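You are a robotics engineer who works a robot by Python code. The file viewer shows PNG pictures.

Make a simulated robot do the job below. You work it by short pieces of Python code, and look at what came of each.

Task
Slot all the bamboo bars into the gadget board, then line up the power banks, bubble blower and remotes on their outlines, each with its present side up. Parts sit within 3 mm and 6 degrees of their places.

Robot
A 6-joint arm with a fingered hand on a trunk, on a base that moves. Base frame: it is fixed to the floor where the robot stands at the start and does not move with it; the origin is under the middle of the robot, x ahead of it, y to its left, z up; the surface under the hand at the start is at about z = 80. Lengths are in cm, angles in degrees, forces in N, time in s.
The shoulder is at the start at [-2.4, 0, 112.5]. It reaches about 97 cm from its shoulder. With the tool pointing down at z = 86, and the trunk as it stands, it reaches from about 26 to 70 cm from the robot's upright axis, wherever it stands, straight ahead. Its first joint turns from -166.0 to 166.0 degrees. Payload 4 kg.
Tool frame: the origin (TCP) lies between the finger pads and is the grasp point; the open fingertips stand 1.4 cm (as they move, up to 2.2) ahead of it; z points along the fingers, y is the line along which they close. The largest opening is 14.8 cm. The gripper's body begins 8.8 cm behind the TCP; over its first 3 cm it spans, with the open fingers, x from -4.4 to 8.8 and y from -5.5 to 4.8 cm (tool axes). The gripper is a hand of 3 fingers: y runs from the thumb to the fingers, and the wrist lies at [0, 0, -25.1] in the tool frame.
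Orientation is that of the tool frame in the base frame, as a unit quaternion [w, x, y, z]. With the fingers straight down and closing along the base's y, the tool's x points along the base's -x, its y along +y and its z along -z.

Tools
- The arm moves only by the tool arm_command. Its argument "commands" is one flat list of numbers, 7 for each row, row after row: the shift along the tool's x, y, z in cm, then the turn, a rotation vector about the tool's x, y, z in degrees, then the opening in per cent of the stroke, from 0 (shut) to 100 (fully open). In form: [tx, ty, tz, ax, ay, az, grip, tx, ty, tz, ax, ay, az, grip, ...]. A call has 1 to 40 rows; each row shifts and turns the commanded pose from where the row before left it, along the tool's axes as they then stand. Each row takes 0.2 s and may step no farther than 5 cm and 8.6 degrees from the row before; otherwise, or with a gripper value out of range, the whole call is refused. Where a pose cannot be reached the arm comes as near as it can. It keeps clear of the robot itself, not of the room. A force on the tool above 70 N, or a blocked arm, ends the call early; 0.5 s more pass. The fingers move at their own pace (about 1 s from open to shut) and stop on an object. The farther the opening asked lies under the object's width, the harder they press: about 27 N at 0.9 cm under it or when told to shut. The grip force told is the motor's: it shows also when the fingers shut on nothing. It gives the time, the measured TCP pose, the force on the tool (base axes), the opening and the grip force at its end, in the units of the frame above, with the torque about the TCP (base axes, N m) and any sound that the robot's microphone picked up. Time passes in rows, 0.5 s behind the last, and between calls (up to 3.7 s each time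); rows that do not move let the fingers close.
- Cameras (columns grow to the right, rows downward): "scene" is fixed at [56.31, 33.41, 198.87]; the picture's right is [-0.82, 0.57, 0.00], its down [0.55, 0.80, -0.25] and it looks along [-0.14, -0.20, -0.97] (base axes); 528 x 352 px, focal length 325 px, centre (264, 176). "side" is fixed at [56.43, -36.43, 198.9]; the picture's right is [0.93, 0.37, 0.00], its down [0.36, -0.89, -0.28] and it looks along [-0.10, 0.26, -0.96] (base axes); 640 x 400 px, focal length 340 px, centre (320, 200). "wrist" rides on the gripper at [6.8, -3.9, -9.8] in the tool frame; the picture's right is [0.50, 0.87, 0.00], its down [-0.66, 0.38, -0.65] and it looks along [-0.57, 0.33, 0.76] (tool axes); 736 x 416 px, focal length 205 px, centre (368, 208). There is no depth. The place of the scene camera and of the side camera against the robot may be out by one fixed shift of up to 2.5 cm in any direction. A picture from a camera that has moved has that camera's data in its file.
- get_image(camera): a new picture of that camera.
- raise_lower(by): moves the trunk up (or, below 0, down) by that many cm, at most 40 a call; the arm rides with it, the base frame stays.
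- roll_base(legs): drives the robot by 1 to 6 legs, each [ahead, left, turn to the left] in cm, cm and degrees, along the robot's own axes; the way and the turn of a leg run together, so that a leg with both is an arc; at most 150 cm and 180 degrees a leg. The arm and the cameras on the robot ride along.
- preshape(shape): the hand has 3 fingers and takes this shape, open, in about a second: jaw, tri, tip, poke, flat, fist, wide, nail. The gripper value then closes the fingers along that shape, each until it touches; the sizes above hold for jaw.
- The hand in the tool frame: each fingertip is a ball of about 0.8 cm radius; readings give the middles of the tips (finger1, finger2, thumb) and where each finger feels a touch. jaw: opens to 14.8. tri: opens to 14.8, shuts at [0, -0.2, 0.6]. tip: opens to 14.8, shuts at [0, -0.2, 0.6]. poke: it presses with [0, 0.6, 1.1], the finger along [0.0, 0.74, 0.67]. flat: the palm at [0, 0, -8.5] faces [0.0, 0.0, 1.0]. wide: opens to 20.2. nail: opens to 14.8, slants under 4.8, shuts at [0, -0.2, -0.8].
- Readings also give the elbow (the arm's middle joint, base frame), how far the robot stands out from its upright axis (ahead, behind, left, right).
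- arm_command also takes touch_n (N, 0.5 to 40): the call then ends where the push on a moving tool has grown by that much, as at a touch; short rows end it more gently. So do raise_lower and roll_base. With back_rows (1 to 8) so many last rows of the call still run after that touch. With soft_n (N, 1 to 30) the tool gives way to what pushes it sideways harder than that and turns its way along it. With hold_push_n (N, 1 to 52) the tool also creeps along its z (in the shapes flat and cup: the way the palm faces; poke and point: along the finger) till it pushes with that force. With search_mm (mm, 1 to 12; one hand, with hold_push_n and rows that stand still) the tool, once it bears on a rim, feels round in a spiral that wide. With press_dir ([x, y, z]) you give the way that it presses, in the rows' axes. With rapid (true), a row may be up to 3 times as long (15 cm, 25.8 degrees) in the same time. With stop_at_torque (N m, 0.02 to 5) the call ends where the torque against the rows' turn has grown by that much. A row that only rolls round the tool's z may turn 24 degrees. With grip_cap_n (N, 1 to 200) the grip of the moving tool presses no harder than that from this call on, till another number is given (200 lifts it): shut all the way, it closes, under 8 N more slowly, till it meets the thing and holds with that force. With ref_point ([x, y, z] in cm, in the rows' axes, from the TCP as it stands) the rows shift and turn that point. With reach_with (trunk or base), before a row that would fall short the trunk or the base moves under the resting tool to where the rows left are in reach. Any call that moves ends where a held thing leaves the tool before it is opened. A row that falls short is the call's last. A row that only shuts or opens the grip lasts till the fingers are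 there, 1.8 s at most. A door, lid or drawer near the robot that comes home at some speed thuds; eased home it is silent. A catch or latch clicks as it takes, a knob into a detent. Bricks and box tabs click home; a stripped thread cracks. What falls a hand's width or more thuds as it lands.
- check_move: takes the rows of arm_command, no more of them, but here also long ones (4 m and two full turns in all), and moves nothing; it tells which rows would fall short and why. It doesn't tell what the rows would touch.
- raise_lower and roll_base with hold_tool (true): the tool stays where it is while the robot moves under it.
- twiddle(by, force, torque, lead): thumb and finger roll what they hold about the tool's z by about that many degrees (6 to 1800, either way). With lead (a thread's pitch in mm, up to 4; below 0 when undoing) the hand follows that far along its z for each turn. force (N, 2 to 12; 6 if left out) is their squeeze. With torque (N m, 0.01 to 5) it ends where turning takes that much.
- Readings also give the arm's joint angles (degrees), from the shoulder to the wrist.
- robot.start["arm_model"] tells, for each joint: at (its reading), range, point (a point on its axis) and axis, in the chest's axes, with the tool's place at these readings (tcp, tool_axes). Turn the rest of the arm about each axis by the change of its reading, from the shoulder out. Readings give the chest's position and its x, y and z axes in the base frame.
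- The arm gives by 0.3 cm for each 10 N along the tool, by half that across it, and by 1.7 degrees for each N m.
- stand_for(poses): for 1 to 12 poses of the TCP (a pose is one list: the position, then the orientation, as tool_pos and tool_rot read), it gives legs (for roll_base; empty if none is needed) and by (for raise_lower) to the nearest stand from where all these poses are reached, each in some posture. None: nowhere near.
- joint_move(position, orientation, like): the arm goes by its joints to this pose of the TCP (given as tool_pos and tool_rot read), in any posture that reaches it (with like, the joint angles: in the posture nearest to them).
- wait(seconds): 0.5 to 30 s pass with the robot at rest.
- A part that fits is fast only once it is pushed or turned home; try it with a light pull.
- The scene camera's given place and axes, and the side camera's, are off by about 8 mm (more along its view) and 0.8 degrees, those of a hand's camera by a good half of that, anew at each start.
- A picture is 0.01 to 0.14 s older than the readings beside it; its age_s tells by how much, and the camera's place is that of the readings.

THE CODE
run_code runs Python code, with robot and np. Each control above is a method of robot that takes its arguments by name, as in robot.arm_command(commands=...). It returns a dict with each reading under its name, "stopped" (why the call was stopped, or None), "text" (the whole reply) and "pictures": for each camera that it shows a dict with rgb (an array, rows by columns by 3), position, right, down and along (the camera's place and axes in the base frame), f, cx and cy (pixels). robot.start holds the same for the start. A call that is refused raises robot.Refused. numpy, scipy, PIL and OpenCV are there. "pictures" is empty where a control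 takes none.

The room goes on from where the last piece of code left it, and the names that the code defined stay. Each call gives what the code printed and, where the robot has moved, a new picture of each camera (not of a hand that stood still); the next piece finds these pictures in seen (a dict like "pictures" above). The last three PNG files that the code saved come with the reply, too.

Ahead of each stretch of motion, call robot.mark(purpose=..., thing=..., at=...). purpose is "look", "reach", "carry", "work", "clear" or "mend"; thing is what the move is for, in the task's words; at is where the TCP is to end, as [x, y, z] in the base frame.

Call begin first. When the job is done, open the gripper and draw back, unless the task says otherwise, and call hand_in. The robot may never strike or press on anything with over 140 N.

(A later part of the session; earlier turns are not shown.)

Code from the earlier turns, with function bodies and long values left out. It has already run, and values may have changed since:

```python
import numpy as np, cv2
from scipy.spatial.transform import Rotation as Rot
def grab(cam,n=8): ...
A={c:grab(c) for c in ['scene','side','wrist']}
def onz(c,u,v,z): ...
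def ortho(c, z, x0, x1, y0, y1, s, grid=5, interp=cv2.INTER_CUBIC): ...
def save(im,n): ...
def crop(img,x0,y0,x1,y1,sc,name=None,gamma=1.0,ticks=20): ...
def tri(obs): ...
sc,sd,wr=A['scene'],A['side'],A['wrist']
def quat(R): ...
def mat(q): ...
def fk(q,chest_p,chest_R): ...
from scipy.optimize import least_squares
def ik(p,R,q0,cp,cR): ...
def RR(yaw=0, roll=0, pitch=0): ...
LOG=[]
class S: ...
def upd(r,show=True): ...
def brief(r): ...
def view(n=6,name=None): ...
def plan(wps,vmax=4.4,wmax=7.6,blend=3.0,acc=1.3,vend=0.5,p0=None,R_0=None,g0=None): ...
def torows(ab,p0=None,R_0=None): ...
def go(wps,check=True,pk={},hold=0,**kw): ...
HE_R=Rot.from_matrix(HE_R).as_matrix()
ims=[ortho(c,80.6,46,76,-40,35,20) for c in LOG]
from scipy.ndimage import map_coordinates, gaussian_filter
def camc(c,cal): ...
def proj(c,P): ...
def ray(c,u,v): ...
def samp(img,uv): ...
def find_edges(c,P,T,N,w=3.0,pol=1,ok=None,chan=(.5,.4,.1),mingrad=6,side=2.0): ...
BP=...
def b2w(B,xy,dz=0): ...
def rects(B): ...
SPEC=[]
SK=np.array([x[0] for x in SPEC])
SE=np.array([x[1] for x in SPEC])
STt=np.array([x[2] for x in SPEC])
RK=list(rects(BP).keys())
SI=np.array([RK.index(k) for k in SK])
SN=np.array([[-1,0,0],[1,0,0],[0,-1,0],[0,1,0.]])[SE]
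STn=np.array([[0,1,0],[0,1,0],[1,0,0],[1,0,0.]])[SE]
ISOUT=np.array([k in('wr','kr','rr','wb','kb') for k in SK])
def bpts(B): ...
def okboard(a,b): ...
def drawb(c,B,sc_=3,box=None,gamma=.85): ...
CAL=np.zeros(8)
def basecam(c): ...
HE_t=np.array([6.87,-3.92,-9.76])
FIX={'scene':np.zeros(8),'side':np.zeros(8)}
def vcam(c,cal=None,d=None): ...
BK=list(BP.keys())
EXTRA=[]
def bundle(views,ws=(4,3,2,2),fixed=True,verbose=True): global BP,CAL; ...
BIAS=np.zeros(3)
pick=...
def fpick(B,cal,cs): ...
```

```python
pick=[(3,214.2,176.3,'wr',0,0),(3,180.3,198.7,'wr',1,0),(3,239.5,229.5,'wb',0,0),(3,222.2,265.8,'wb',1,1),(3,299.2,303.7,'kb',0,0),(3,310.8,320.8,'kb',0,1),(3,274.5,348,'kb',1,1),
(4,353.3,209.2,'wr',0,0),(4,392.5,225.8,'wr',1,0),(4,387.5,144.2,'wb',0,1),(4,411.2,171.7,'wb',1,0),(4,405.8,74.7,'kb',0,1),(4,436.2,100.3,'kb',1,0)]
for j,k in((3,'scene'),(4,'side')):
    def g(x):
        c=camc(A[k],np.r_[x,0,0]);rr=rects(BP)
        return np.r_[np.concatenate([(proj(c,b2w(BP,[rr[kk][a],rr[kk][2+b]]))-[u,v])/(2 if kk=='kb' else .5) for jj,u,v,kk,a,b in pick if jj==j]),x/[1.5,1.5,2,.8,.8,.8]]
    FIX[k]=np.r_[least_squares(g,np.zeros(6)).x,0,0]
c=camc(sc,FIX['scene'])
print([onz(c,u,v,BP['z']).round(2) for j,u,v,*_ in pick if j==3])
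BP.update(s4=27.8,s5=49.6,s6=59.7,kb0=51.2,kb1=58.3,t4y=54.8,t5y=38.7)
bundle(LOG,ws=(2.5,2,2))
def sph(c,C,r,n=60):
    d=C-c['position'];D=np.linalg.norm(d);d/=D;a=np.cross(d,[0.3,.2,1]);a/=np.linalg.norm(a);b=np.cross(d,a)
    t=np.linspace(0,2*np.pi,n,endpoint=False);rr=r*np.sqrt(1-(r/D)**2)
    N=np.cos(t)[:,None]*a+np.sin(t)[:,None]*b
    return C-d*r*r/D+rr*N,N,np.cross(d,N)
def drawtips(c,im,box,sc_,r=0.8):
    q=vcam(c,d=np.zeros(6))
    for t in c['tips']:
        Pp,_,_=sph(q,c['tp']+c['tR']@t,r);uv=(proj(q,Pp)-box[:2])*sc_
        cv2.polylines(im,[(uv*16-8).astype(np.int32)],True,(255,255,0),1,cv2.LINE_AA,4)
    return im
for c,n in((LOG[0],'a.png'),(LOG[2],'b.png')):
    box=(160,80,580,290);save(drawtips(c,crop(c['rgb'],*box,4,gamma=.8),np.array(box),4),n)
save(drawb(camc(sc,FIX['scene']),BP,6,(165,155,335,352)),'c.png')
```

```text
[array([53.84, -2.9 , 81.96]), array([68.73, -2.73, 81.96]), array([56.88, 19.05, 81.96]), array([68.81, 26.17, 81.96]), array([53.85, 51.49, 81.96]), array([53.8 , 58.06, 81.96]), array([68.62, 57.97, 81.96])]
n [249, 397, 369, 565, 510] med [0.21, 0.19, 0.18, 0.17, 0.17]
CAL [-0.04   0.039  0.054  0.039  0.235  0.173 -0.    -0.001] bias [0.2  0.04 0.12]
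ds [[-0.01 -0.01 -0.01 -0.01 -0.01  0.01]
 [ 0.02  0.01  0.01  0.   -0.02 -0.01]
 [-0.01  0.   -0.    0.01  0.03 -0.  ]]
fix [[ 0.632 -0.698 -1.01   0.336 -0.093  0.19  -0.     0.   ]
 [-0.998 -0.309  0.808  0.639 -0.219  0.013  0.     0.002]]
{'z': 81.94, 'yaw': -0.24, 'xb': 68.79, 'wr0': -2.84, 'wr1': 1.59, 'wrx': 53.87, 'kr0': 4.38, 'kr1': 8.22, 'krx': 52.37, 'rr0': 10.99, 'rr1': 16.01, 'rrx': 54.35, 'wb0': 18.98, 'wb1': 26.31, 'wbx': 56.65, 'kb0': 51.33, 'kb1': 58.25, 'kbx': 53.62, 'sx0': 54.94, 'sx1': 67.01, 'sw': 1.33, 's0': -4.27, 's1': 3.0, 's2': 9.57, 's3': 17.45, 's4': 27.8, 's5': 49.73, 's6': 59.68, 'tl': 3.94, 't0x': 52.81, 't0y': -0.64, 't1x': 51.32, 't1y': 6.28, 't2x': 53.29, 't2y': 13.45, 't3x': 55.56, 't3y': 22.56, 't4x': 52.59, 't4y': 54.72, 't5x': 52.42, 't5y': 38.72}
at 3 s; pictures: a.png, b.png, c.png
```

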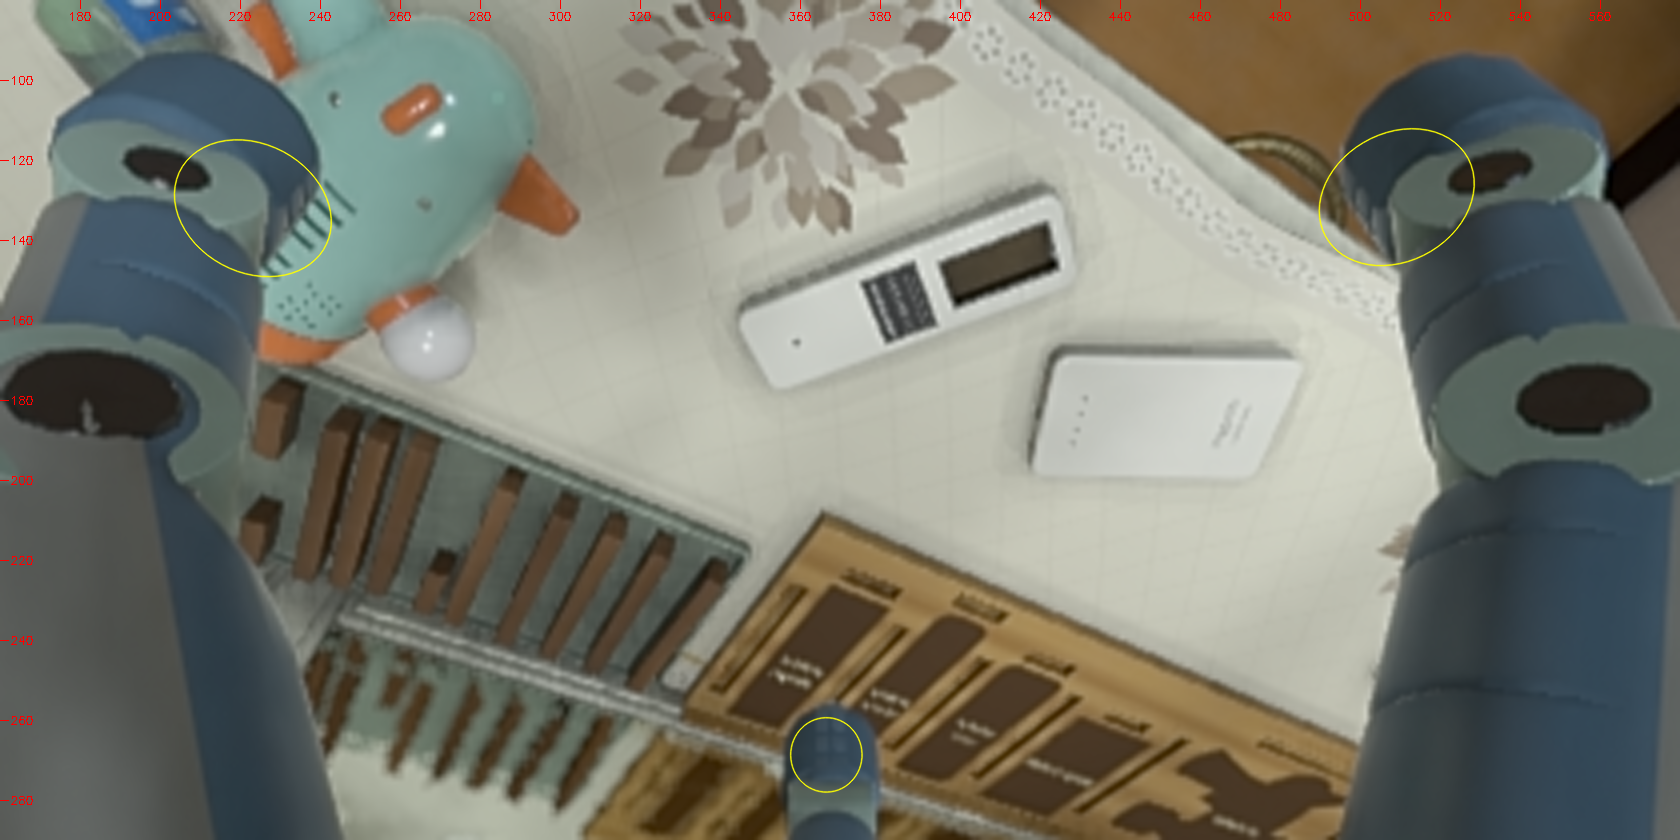

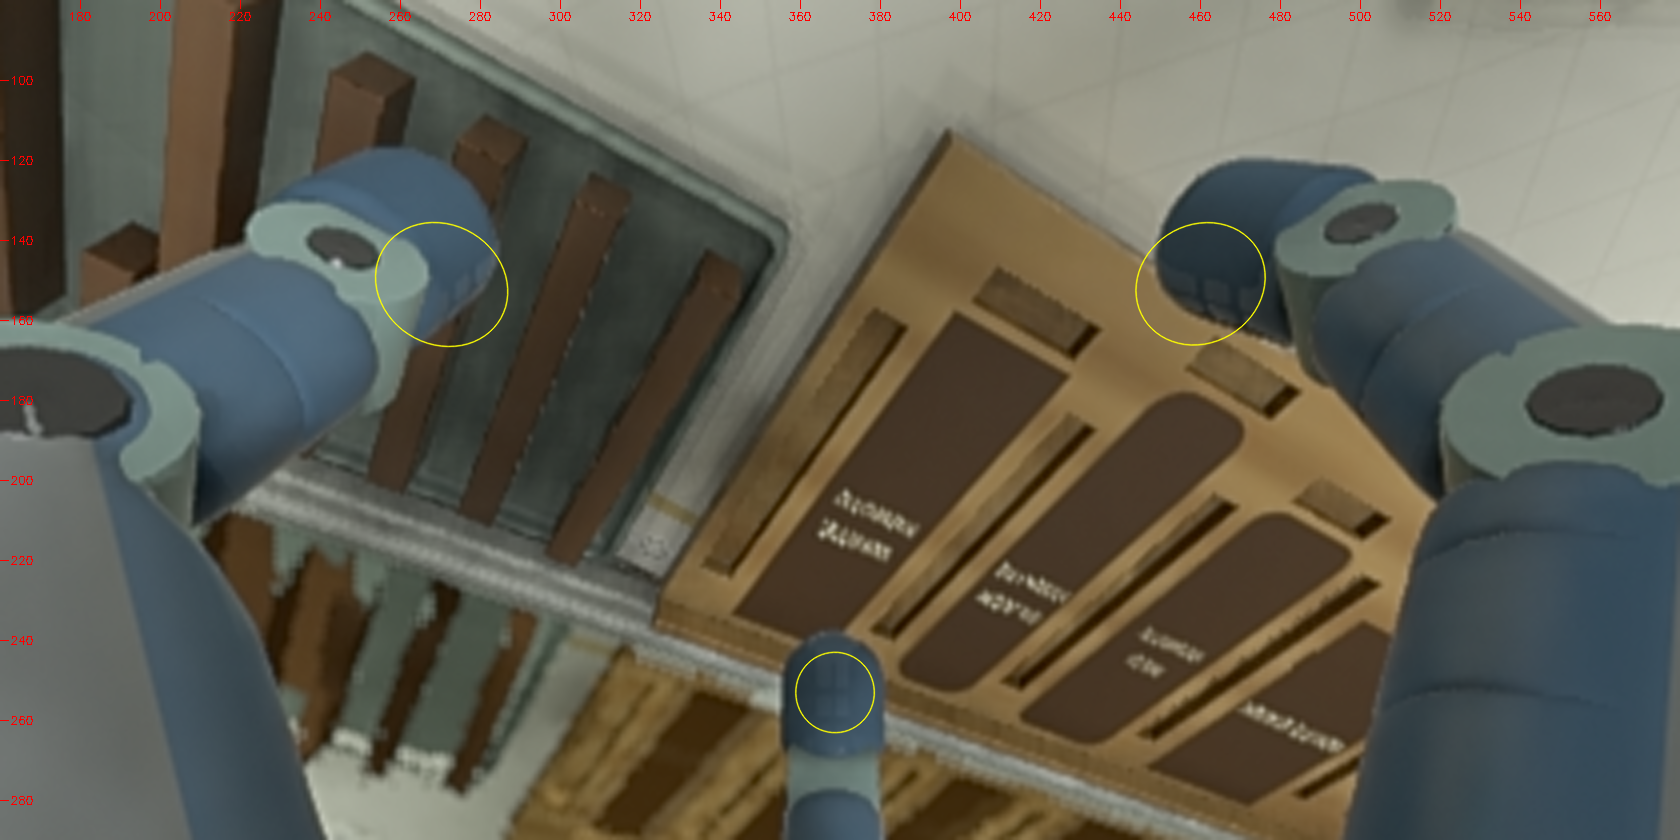

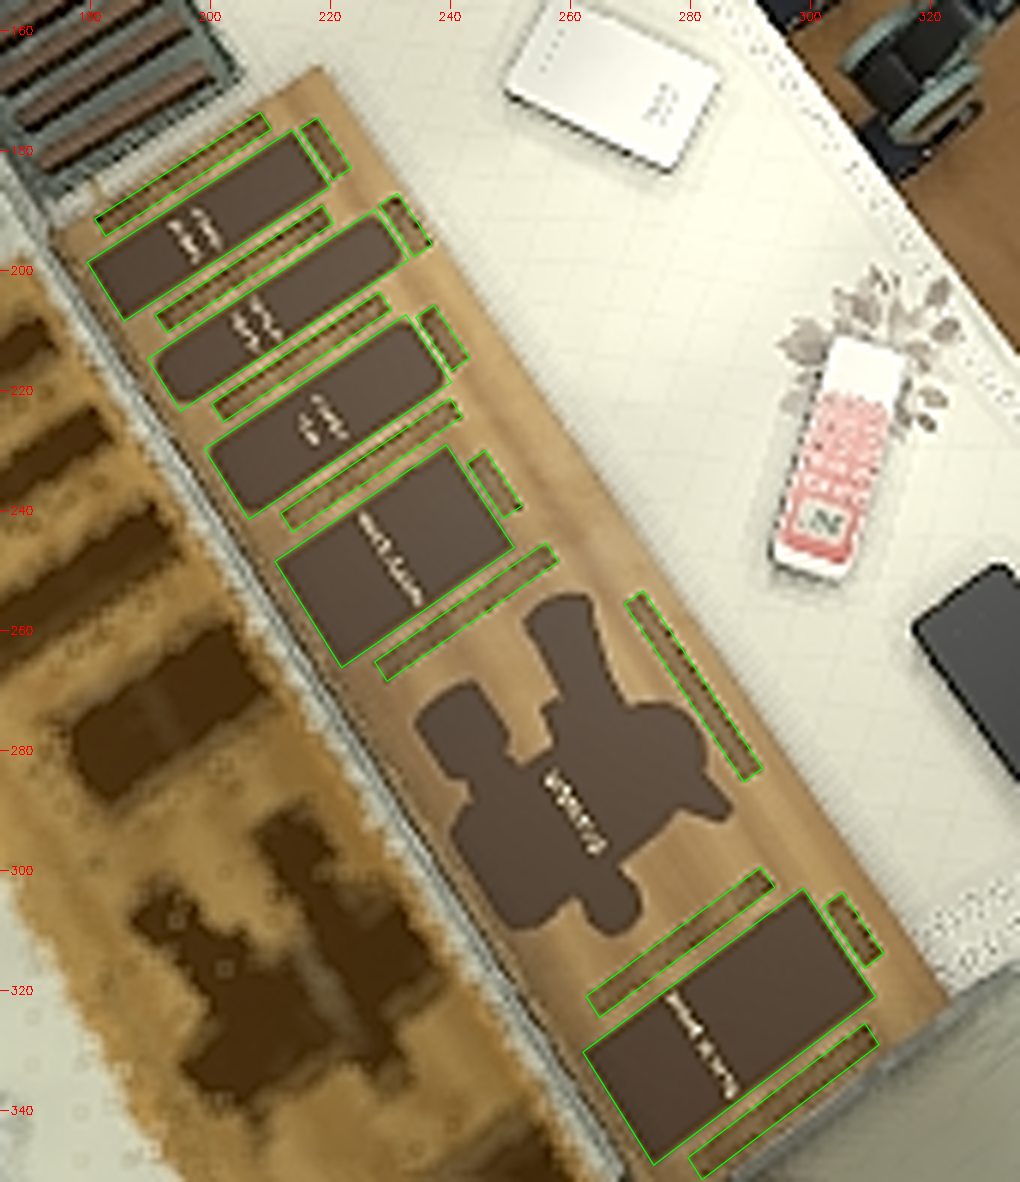

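```python
TIPS=[(0,2,[(205,93.3),(215,94),(226,100),(235,109),(239.3,120),(238,131),(233,141)]),
(0,0,[(530,93.5),(520,94.3),(510,99.5),(501,108),(496.3,118),(497.5,129),(503,140)]),
(0,1,[(356,270),(357,264),(361,258.3),(368,255.6),(375,258.3),(379,264),(379.8,270)]),
(2,2,[(258,117),(266,117.8),(274,122.5),(281,130),(284.6,140),(282.5,149),(278,155)]),
(2,0,[(475,119.5),(466,120.7),(458,126),(452,133),(449,143),(451.5,152),(458,158)]),
(2,1,[(355.7,251),(357,245),(361.5,240),(368.3,237.7),(375.5,240),(380,245),(381,251)])]
def ftip(x,views=LOG,T=None):
    cal=CAL.copy();cal[:3]=x[:3];res=[]
    for j,k,pts in (T or TIPS):
        c=views[j];q=camc(dict(c,position=c['tp']+c['tR']@HE_t,right=(c['tR']@HE_R)[:,0],down=(c['tR']@HE_R)[:,1],along=(c['tR']@HE_R)[:,2]),cal)
        t=c['tips'][k];rad=np.linalg.norm(c['tips'][:,:2],axis=1).mean()
        a=np.radians([30,150,270][k]);t=np.array([np.cos(a),np.sin(a),0])*(rad+x[4])+[0,0,0.6+x[5]]
        C=c['tp']+c['tR']@t-q['position']
        for u,v in pts: res.append(np.linalg.norm(np.cross(C,ray(q,u,v)))-x[3])
    return np.array(res)
for pri in (0.001,0.3):
    r=least_squares(lambda x:np.r_[ftip(x)/.02,x[:3]/.4,x[4:]/pri],[0,0,0,.9,0,0]);print(r.x.round(3),ftip(r.x).std().round(3),'tool axes',(HE_R@r.x[:3]).round(2))
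    print(ftip(r.x).reshape(6,7).round(2))
```

```text
[-0.084  0.322  0.85   0.998  0.    -0.   ] 0.074 tool axes [-0.73  0.33  0.43]
[[-0.03  0.01  0.    0.02  0.03  0.06  0.2 ]
 [-0.08 -0.05 -0.06 -0.03  0.01  0.02  0.19]
 [ 0.05  0.02  0.02  0.04  0.01 -0.01  0.01]
 [ 0.14  0.12  0.04 -0.03 -0.1  -0.18 -0.19]
 [-0.01 -0.01 -0.05 -0.05 -0.04 -0.04 -0.05]
 [-0.03 -0.01 -0.    0.03  0.03  0.04  0.01]]
[-0.087  0.333  0.112  1.078  0.485  0.074] 0.06 tool axes [-0.33  0.09 -0.13]
[[-0.01  0.02 -0.01 -0.02 -0.02 -0.01  0.14]
 [-0.06 -0.05 -0.08 -0.07 -0.05 -0.05  0.13]
 [ 0.04 -0.01 -0.01  0.01 -0.02 -0.03 -0.01]
 [ 0.09  0.1   0.04  0.   -0.04 -0.11 -0.13]
 [-0.07 -0.03 -0.03  0.    0.04  0.03  0.  ]
 [-0.04  0.01  0.05  0.1   0.08  0.07 -0.  ]]
at 3 s; pictures: none, as the robot has not moved
```

```python
CALM=np.array([-0.085,0.33,0.25]);CALS=np.array([.05,.1,.3])
def fcal(B,cal,cs): return (cal[:3]-CALM)/CALS
EXTRA[:]=[fcal]
bundle(LOG,ws=(2,2))
# box model
BE=[]
for ax in range(3):
    o=[a for a in range(3) if a!=ax]
    for s1 in(-1,1):
        for s2 in(-1,1): BE.append((ax,o[0],s1,o[1],s2))
def boxsamples(dim,step=.5,mg=.25):
    U=[];T=[];N1=[];N2=[]
    for ax,a,s1,b,s2 in BE:
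        L=dim[ax];n=max(2,int((L-2*mg)/step)+1)
        for t in np.linspace(-1+2*mg/L,1-2*mg/L,n):
            u=np.zeros(3);u[ax]=t;u[a]=s1;u[b]=s2;U.append(u);T.append(np.eye(3)[ax]);N1.append(np.eye(3)[a]*s1);N2.append(np.eye(3)[b]*s2)
    return map(np.array,(U,T,N1,N2))
def brown(a): return (a[:,0]>a[:,1]*1.17+1)&(a[:,1]>a[:,2]*1.0)
def occluded(c,P,boxes):
    o=np.zeros(len(P),bool)
    for C,R,dim in boxes:
        a=(P-C)@R;b=(c['position']-C)@R;d=b-a;h=np.array(dim)/2-0.02
        with np.errstate(all='ignore'):
            t1=(-h-a)/d;t2=(h-a)/d
        tn=np.minimum(t1,t2).max(1);tf=np.maximum(t1,t2).min(1)
        o|=(tn<tf)&(tf>0)&(tn<1)
    return o
def boxobs(c,C,R,dim,w=3,others=[],bottom=True,inner=True,step=.5):
    U,T,N1,N2=boxsamples(dim,step)
    P=C+(U*np.array(dim)/2)@R.T;T=T@R.T;N1=N1@R.T;N2=N2@R.T
    V=c['position']-P;V/=np.linalg.norm(V,axis=1)[:,None]
    d1=np.sum(V*N1,1);d2=np.sum(V*N2,1)
    sil=(d1>0)!=(d2>0);inn=(d1>0.12)&(d2>0.12)
    vis=~occluded(c,P,others)
    if not bottom: vis&=U[:,2]>-.99
    m,n,g=find_edges(c,P,T,N1+N2,w=w,pol=-1,chan=(1,-1,0),mingrad=2.0,ok=lambda a,b:brown(b)&~brown(a))
    g&=sil&vis
    m2,n2,g2=find_edges(c,P,T,N1+N2,w=min(w,2),pol=0,chan=(.6,.4,0),mingrad=4,ok=lambda a,b:brown(b)&brown(a),side=1.5)
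    g2&=inn&vis&inner
    m[g2]=m2[g2];n[g2]=n2[g2]
    k=g|g2
    if 'mask' in c: k&=~c['mask'][np.clip(m[:,1].astype(int),0,415),np.clip(m[:,0].astype(int),0,735)]
    return U[k],m[k],n[k],g[k]
def Rz(a): return Rot.from_euler('z',a,degrees=True).as_matrix()
def drawbox(im,c,C,R,dim,box,sc_,col=(0,255,0)):
    for ax,a,s1,b,s2 in BE:
        u=np.zeros((2,3));u[:,ax]=[-1,1];u[:,a]=s1;u[:,b]=s2
        P=C+(u*np.array(dim)/2)@R.T
        V=c['position']-P.mean(0)
        if V@R[:,a]*s1<0 and V@R[:,b]*s2<0: continue
        if ((P-c['position'])@c['along']).min()<1: continue
        uv=(proj(c,P)-np.array(box[:2]))*sc_
        cv2.polylines(im,[(uv*16-8).astype(np.int32)],False,col,1,cv2.LINE_AA,4)
    return im
z0=BP['z']
save(np.vstack([ortho(vcam(c),z0+1.4,50,73,-41,-3,36,grid=2) for c in (LOG[0],LOG[2])]),'a.png')
save(np.vstack([ortho(camc(A[k],FIX[k]),z0+1.4,50,73,-41,-3,36,grid=2) for k in FIX]),'b.png')
```

```text
n [249, 397, 369, 565, 510] med [0.21, 0.19, 0.18, 0.17, 0.17]
CAL [-0.084  0.299  0.145  0.04   0.236  0.174 -0.    -0.001] bias [0.2  0.04 0.12]
ds [[-0.01 -0.01 -0.01 -0.01 -0.01  0.01]
 [ 0.02  0.01  0.01  0.   -0.02 -0.01]
 [-0.01  0.   -0.    0.01  0.03  0.  ]]
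fix [[ 0.532 -0.567 -1.135  0.312 -0.117  0.196 -0.     0.   ]
 [-0.78  -0.325  0.734  0.642 -0.199  0.009  0.     0.002]]
{'z': 82.04, 'yaw': -0.24, 'xb': 69.03, 'wr0': -2.75, 'wr1': 1.68, 'wrx': 54.12, 'kr0': 4.47, 'kr1': 8.31, 'krx': 52.61, 'rr0': 11.08, 'rr1': 16.1, 'rrx': 54.59, 'wb0': 19.06, 'wb1': 26.4, 'wbx': 56.89, 'kb0': 51.42, 'kb1': 58.33, 'kbx': 53.86, 'sx0': 55.18, 'sx1': 67.25, 'sw': 1.33, 's0': -4.18, 's1': 3.09, 's2': 9.66, 's3': 17.54, 's4': 27.89, 's5': 49.81, 's6': 59.76, 'tl': 3.94, 't0x': 53.06, 't0y': -0.55, 't1x': 51.56, 't1y': 6.37, 't2x': 53.53, 't2y': 13.54, 't3x': 55.8, 't3y': 22.65, 't4x': 52.83, 't4y': 54.81, 't5x': 52.66, 't5y': 38.8}
at 3 s; pictures: a.png, b.png
```

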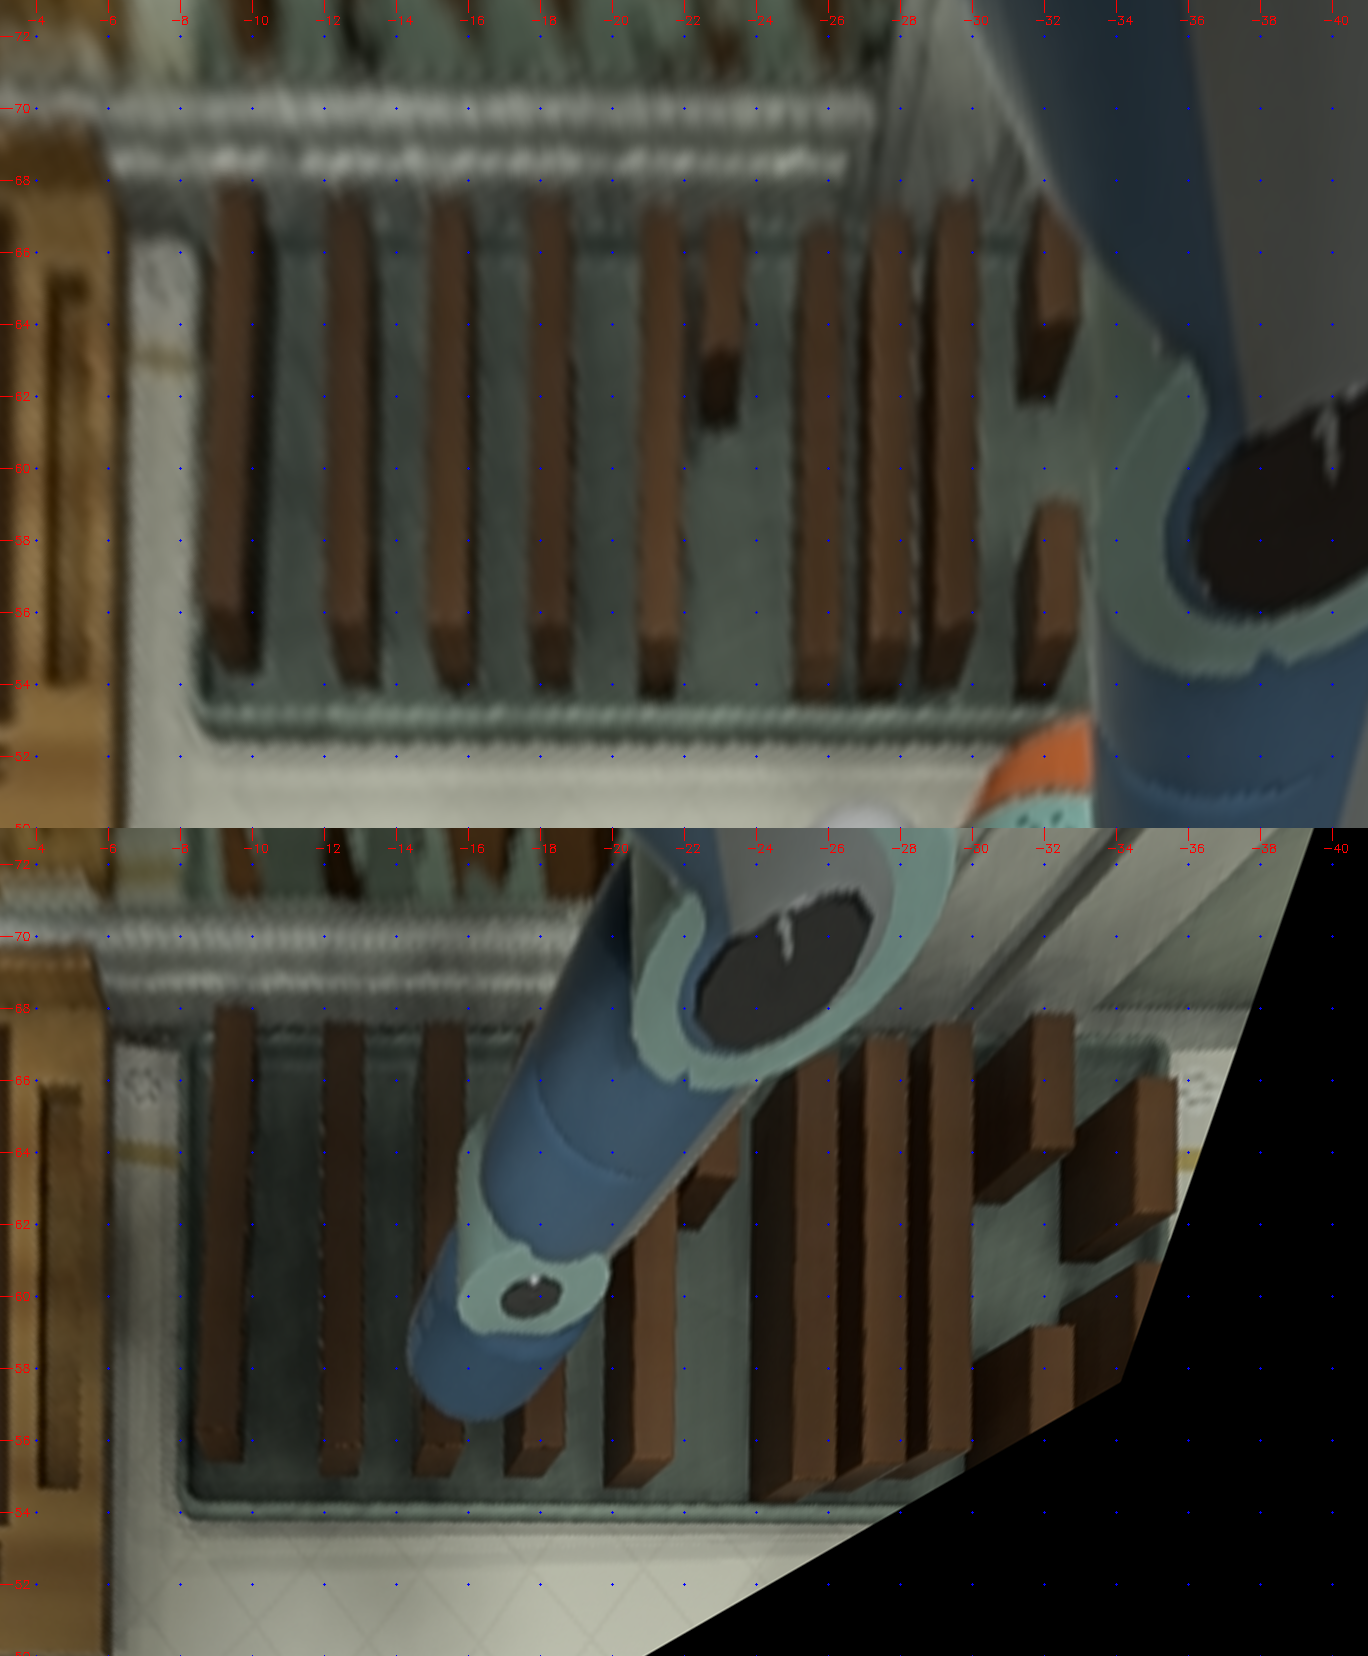

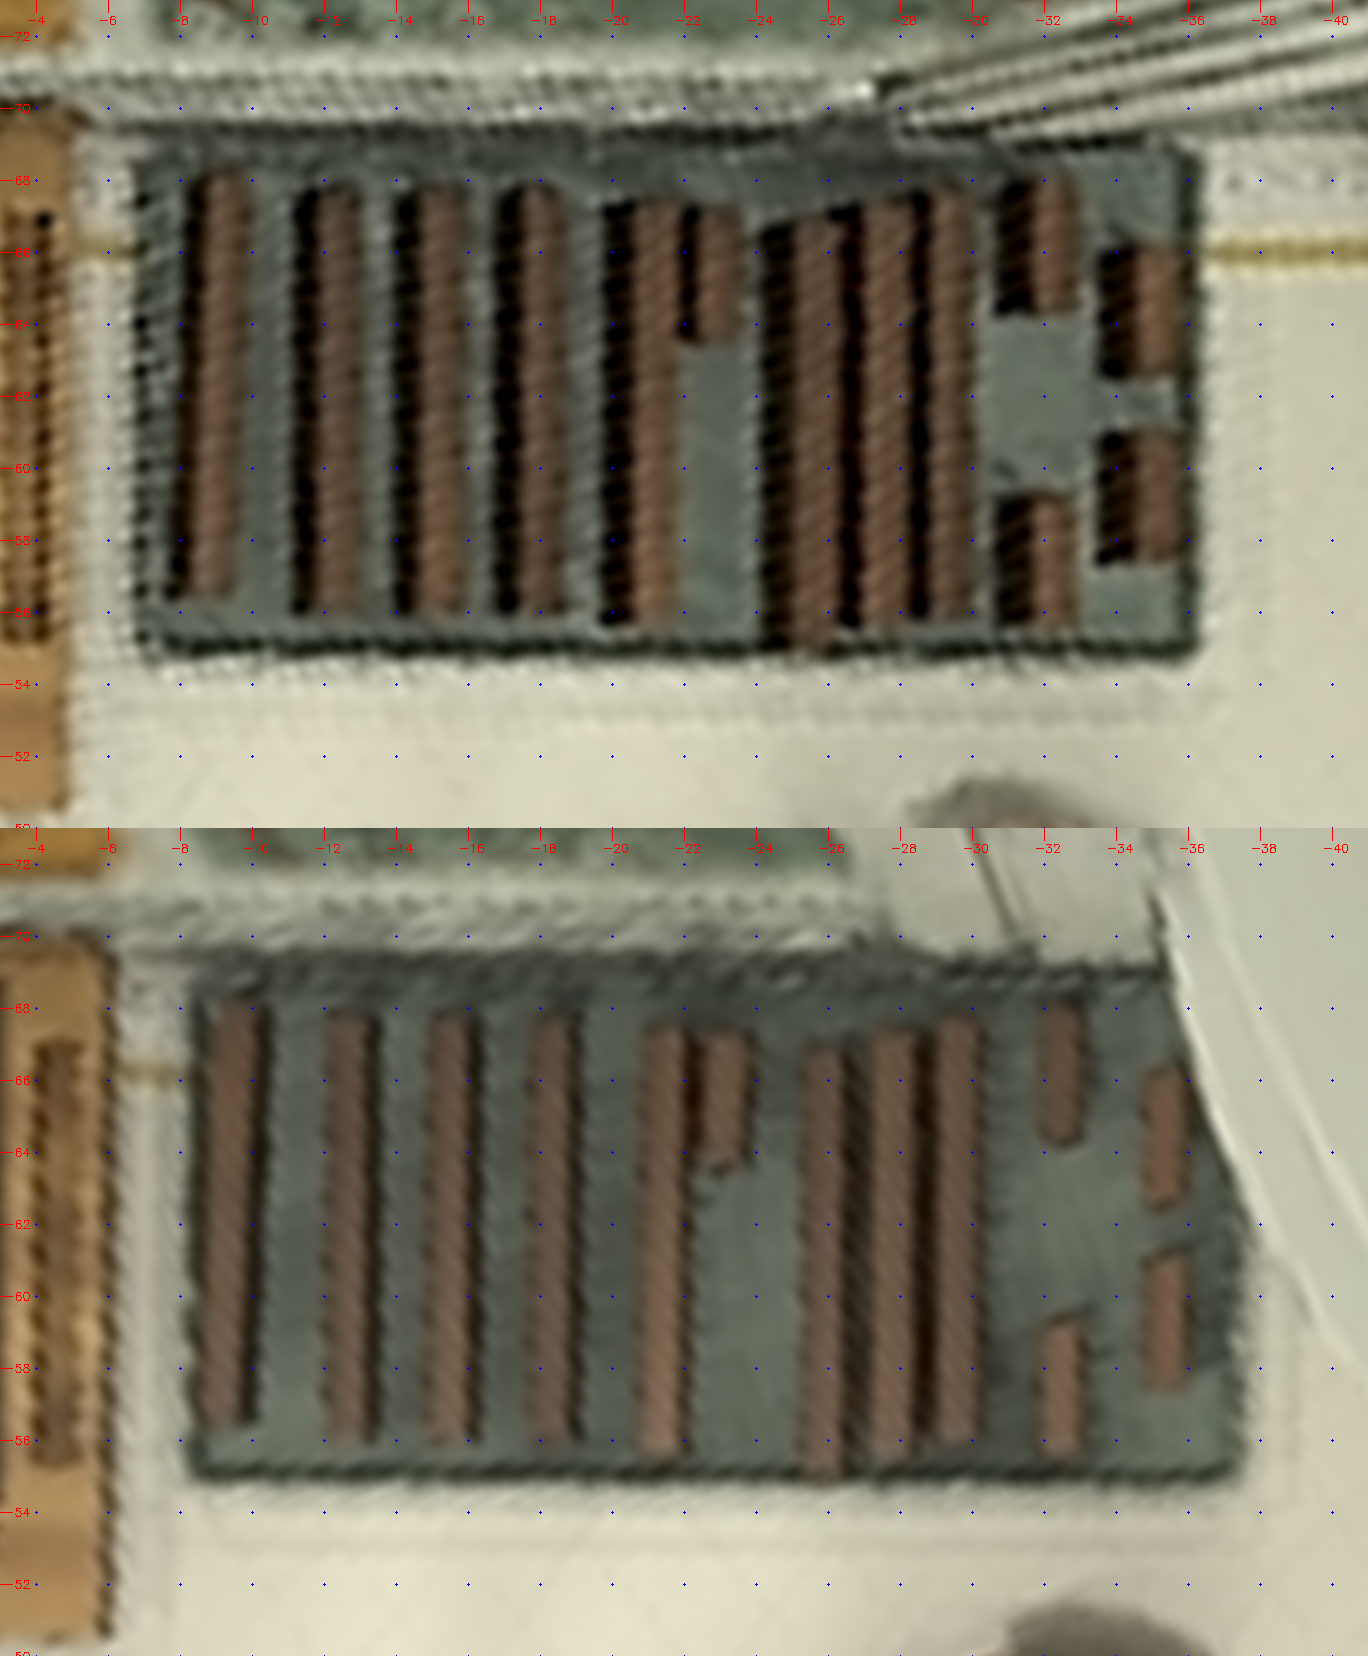

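```python
BARS={'L1':[62.15,-9.35,-2.],'L2':[61.8,-12.6,0],'L3':[61.7,-15.4,0],'L4':[61.75,-18.2,0],'L5':[61.4,-21.25,0],'L6':[60.9,-25.7,0],'L7':[61.25,-27.6,-.5],'L8':[61.6,-29.45,-.5],
'S1':[65.3,-23.05,-1],'S2':[57.3,-32.3,0],'S3':[66.05,-32.3,0],'S4':[59.1,-35.2,0],'S5':[64.25,-35.2,0]}
DIM=dict(Ll=11.9,Ls=3.8,w=1.15,h=2.0,zt=83.3)
def barbox(k,b=None,D=None):
    b=BARS[k] if b is None else b;D=D or DIM
    return np.array([b[0],b[1],D['zt']-D['h']/2]),Rz(b[2]),(D['Ll'] if k[0]=='L' else D['Ls'],D['w'],D['h'])
def fitbars(views,keys=None,ws=(3,2,2),fitdim=True):
    global DIM
    keys=keys or list(BARS); DK=list(DIM)
    cams=[vcam(c) for c in views]
    for w in ws:
        obs=[(c,k,boxobs(c,*barbox(k),w=w,others=[barbox(o) for o in BARS if o!=k])) for c in cams for k in keys]
        x0=np.r_[np.concatenate([BARS[k] for k in keys]),[DIM[k] for k in DK]]
        def f(x):
            D=dict(zip(DK,x[-5:]));res=[]
            for c,k,(U,m,n,g) in obs:
                i=keys.index(k);C,R,dim=barbox(k,x[3*i:3*i+3],D)
                res.append(np.sum((proj(c,C+(U*np.array(dim)/2)@R.T)-m)*n,1)/.4)
            e=np.concatenate(res);e=np.sign(e)*np.sqrt(2*(np.sqrt(1+e*e)-1))
            return np.r_[e,(x-x0)/np.r_[np.tile([.3,.3,2],len(keys)),[.3 if fitdim else 1e-4]*5]]
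        x=least_squares(f,x0).x
        for i,k in enumerate(keys): BARS[k]=list(x[3*i:3*i+3])
        DIM=dict(zip(DK,x[-5:]))
    print({k:round(float(v),2) for k,v in DIM.items()})
    for k in keys: print(k,np.round(BARS[k],2),sum(len(o[2][0]) for o in obs if o[1]==k))
fitbars(LOG)
def showbars(c,box,sc_,name,gamma=.65):
    q=vcam(c);im=crop(c['rgb'],*box,sc_,gamma=gamma)
    for k in BARS: drawbox(im,q,*barbox(k),box,sc_)
    save(im,name)
showbars(LOG[2],(0,0,380,240),4.5,'a.png')
```

```text
{'Ll': 11.98, 'Ls': 3.75, 'w': 1.12, 'h': 1.96, 'zt': 83.13}
L1 [62.4  -9.19 -2.42] 160
L2 [ 61.95 -12.56  -0.21] 167
L3 [ 61.95 -15.43  -0.34] 142
L4 [ 61.93 -18.28  -0.35] 132
L5 [ 61.6  -21.37  -0.46] 137
L6 [ 61.05 -25.86  -0.53] 109
L7 [ 61.49 -27.83  -0.51] 85
L8 [ 61.86 -29.7   -0.54] 119
S1 [ 65.51 -23.2   -2.8 ] 48
S2 [ 57.5  -32.53  -1.44] 53
S3 [ 66.29 -32.58  -0.89] 48
S4 [ 59.3  -35.46  -0.75] 41
S5 [ 64.47 -35.47  -0.76] 55
at 3 s; pictures: a.png
```

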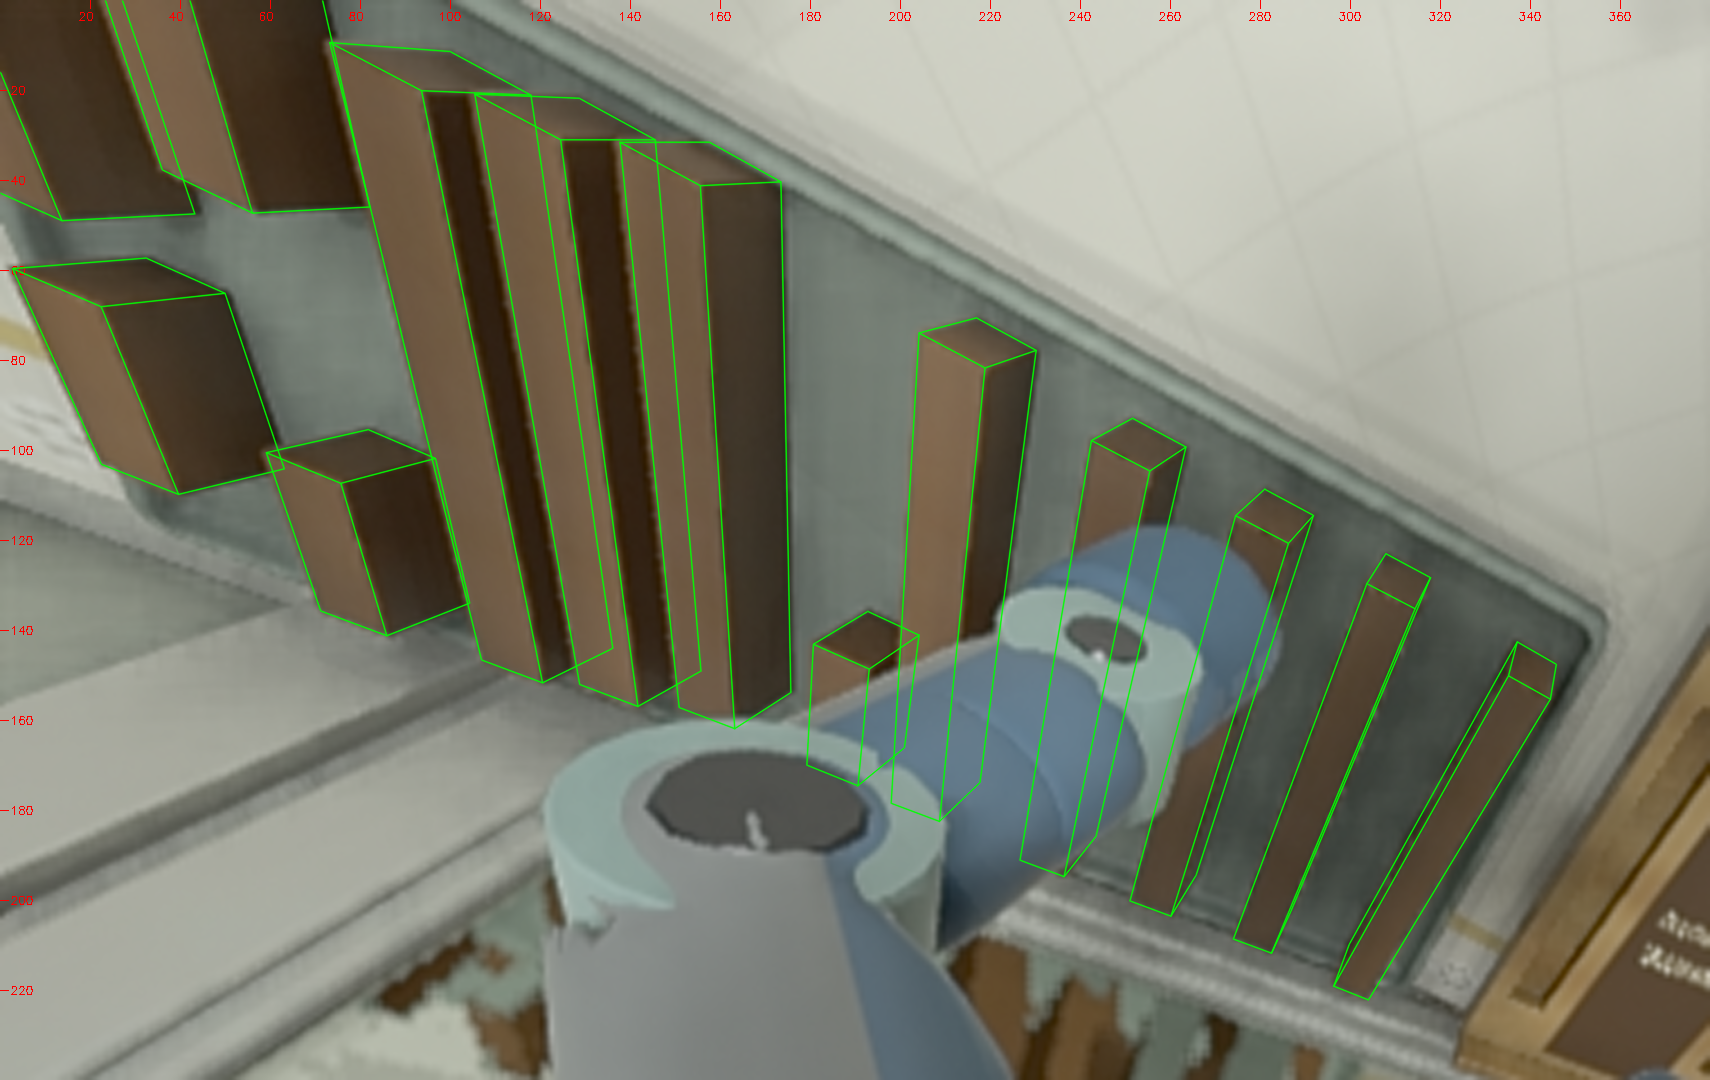

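```python
def toolcam():
    return camc(dict(position=HE_t,right=HE_R[:,0],down=HE_R[:,1],along=HE_R[:,2],f=205.3,cx=368.,cy=208.),CAL)
def fingerpt(u,v,ang=30,off=1.0):
    q=toolcam();a=np.radians(ang);e=np.array([np.cos(a),np.sin(a),0]);n=np.array([np.sin(a),-np.cos(a),0])
    if n@q['position']<0:n=-n
    d=ray(q,u,v);t=(off-n@q['position'])/(n@d);P=q['position']+t*d
    return round(P@e,2),round(P[2],2)
print('open DIP',fingerpt(532.5,123),'PIP',fingerpt(556,180,off=1.15),'| thumb',fingerpt(202,122,270),fingerpt(183,178.5,270,1.15))
print('70% DIP',fingerpt(500.5,135.5),'PIP',fingerpt(559,180,off=1.15),'| thumb',fingerpt(245.5,141.5,270),fingerpt(168,178,270,1.15))
for nm,uv in dict(mcp=(545,360)).items(): print(nm,fingerpt(*uv,off=1.1))
# mirror frame: project views on the vertical plane x=X
def orthoX(c,X,y0,y1,z0,z1,s,grid=2):
    H=int((z1-z0)*s);W=int((y1-y0)*s)
    Z=z1-(np.arange(H)+.5)/s; Y=y1-(np.arange(W)+.5)/s
    ZZ,YY=np.meshgrid(Z,Y,indexing='ij');P=np.stack([np.full_like(ZZ,X),YY,ZZ],-1);uv=proj(c,P)-.5
    im=cv2.remap(np.asarray(c['rgb'],np.float32),uv[...,0].astype(np.float32),uv[...,1].astype(np.float32),cv2.INTER_CUBIC)
    im=np.clip(255*(np.clip(im,0,255)/255)**.75,0,255).astype(np.uint8).copy()
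    for z in np.arange(np.ceil(z0/grid)*grid,z1,grid):
        r=int((z1-z)*s); cv2.putText(im,'%g'%z,(4,r+4),0,.4,(255,0,0),1)
        for y in np.arange(np.ceil(y0/grid)*grid,y1,grid): cv2.circle(im,(int((y1-y)*s),r),1,(0,0,255),-1)
    for y in np.arange(np.ceil(y0/grid)*grid,y1,grid): cv2.putText(im,'%g'%y,(int((y1-y)*s)-10,14),0,.4,(255,0,0),1)
    return im
cams=[vcam(LOG[0]),vcam(LOG[1]),vcam(LOG[2]),camc(sc,FIX['scene']),camc(sd,FIX['side'])]
save(np.hstack([np.vstack([orthoX(c,70,-46,-4,79,106,18) for c in cams[:3]]),np.vstack([orthoX(c,70,-46,-4,79,106,18) for c in cams[3:]+cams[:1]])]),'a.png')
```

```text
open DIP (np.float64(7.99), np.float64(-1.66)) PIP (np.float64(6.78), np.float64(-4.97)) | thumb (np.float64(8.08), np.float64(-1.52)) (np.float64(6.81), np.float64(-4.81))
70% DIP (np.float64(6.89), np.float64(-1.51)) PIP (np.float64(6.83), np.float64(-5.0)) | thumb (np.float64(6.48), np.float64(-1.51)) (np.float64(7.06), np.float64(-4.98))
mcp (np.float64(4.27), np.float64(-8.85))
at 3 s; pictures: a.png
```

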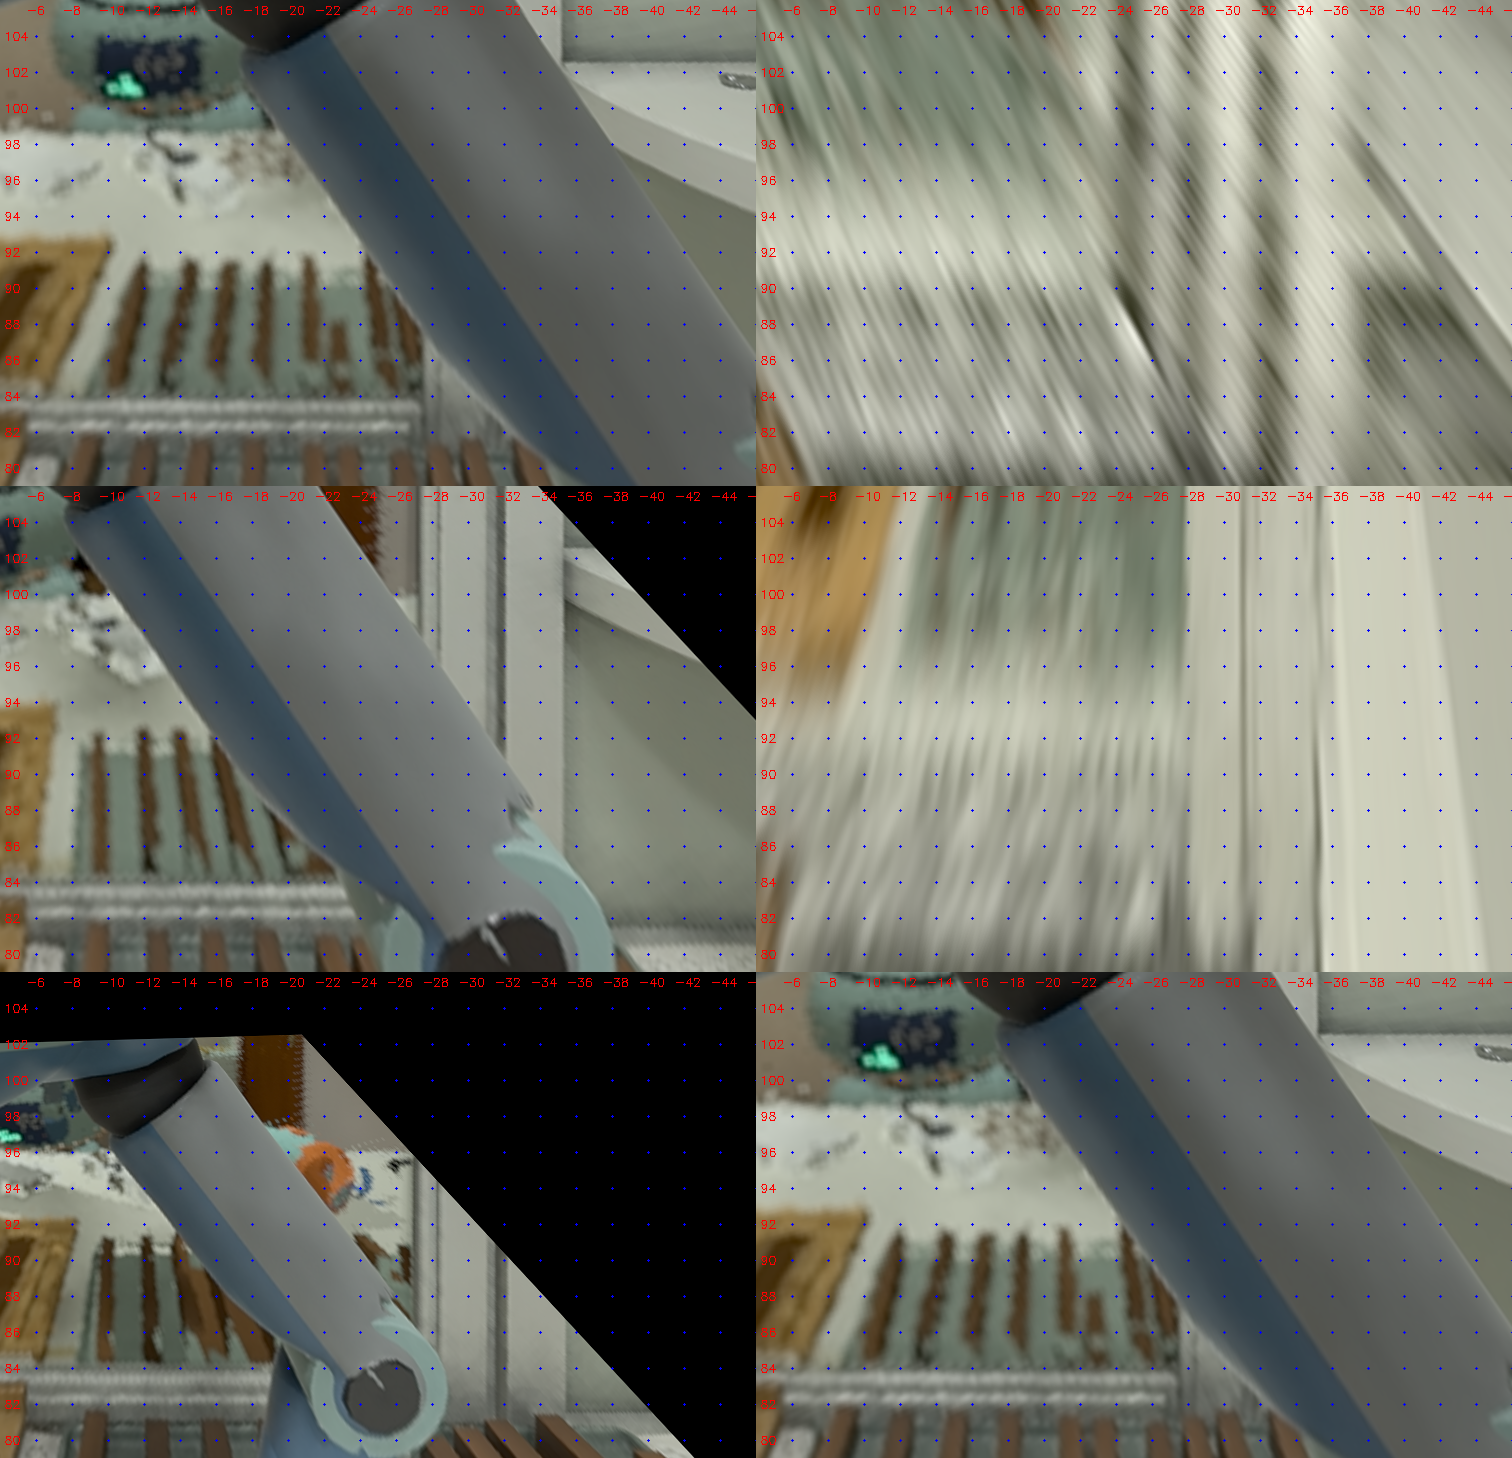

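```python
def op(r): return (r-0.8)*2/14.8*100
b=BARS['L1']
r=go([((b[0],b[1]-0.45,85.6),RR(-60+b[2]),op(2.5))],hold=1)
c=view(8,'overL1')
box=(0,0,736,416)
im=crop(c['rgb'],*box,2.3,gamma=.7);q=vcam(c)
for k in BARS: drawbox(im,q,*barbox(k),box,2.3)
save(drawtips(c,im,np.array(box),2.3),'a.png')
```

```text
t 6.3 stop None | p [62.3, -9.69, 85.64] rv [  0.    0.2 -62.5] F [1.1, 0.4, 0.3] M [-0.03, -0.02, -0.01] gap 3.2 gf 0.0
    {'fingertips': [[1.62, 0.99, 0.38], [-1.67, 0.97, 0.49], [-0.06, -2.04, 0.47]], 'joint angles': [18.8, 48.9, 0.0, 74.1, 3.2, 49.9, -48.1], "joints allow a turn about the tool's z of": [220.0, -120.0], 'robot x, y, heading': [6.33, 9.77, 0.0], 'chest position': [0.66, 10.11, 112.89]}
    rows 13 err [-0.1  -0.05  0.04] [ 0.12  0.2  -0.1 ]
at 6 s; pictures: scene, wrist, side, a.png
```

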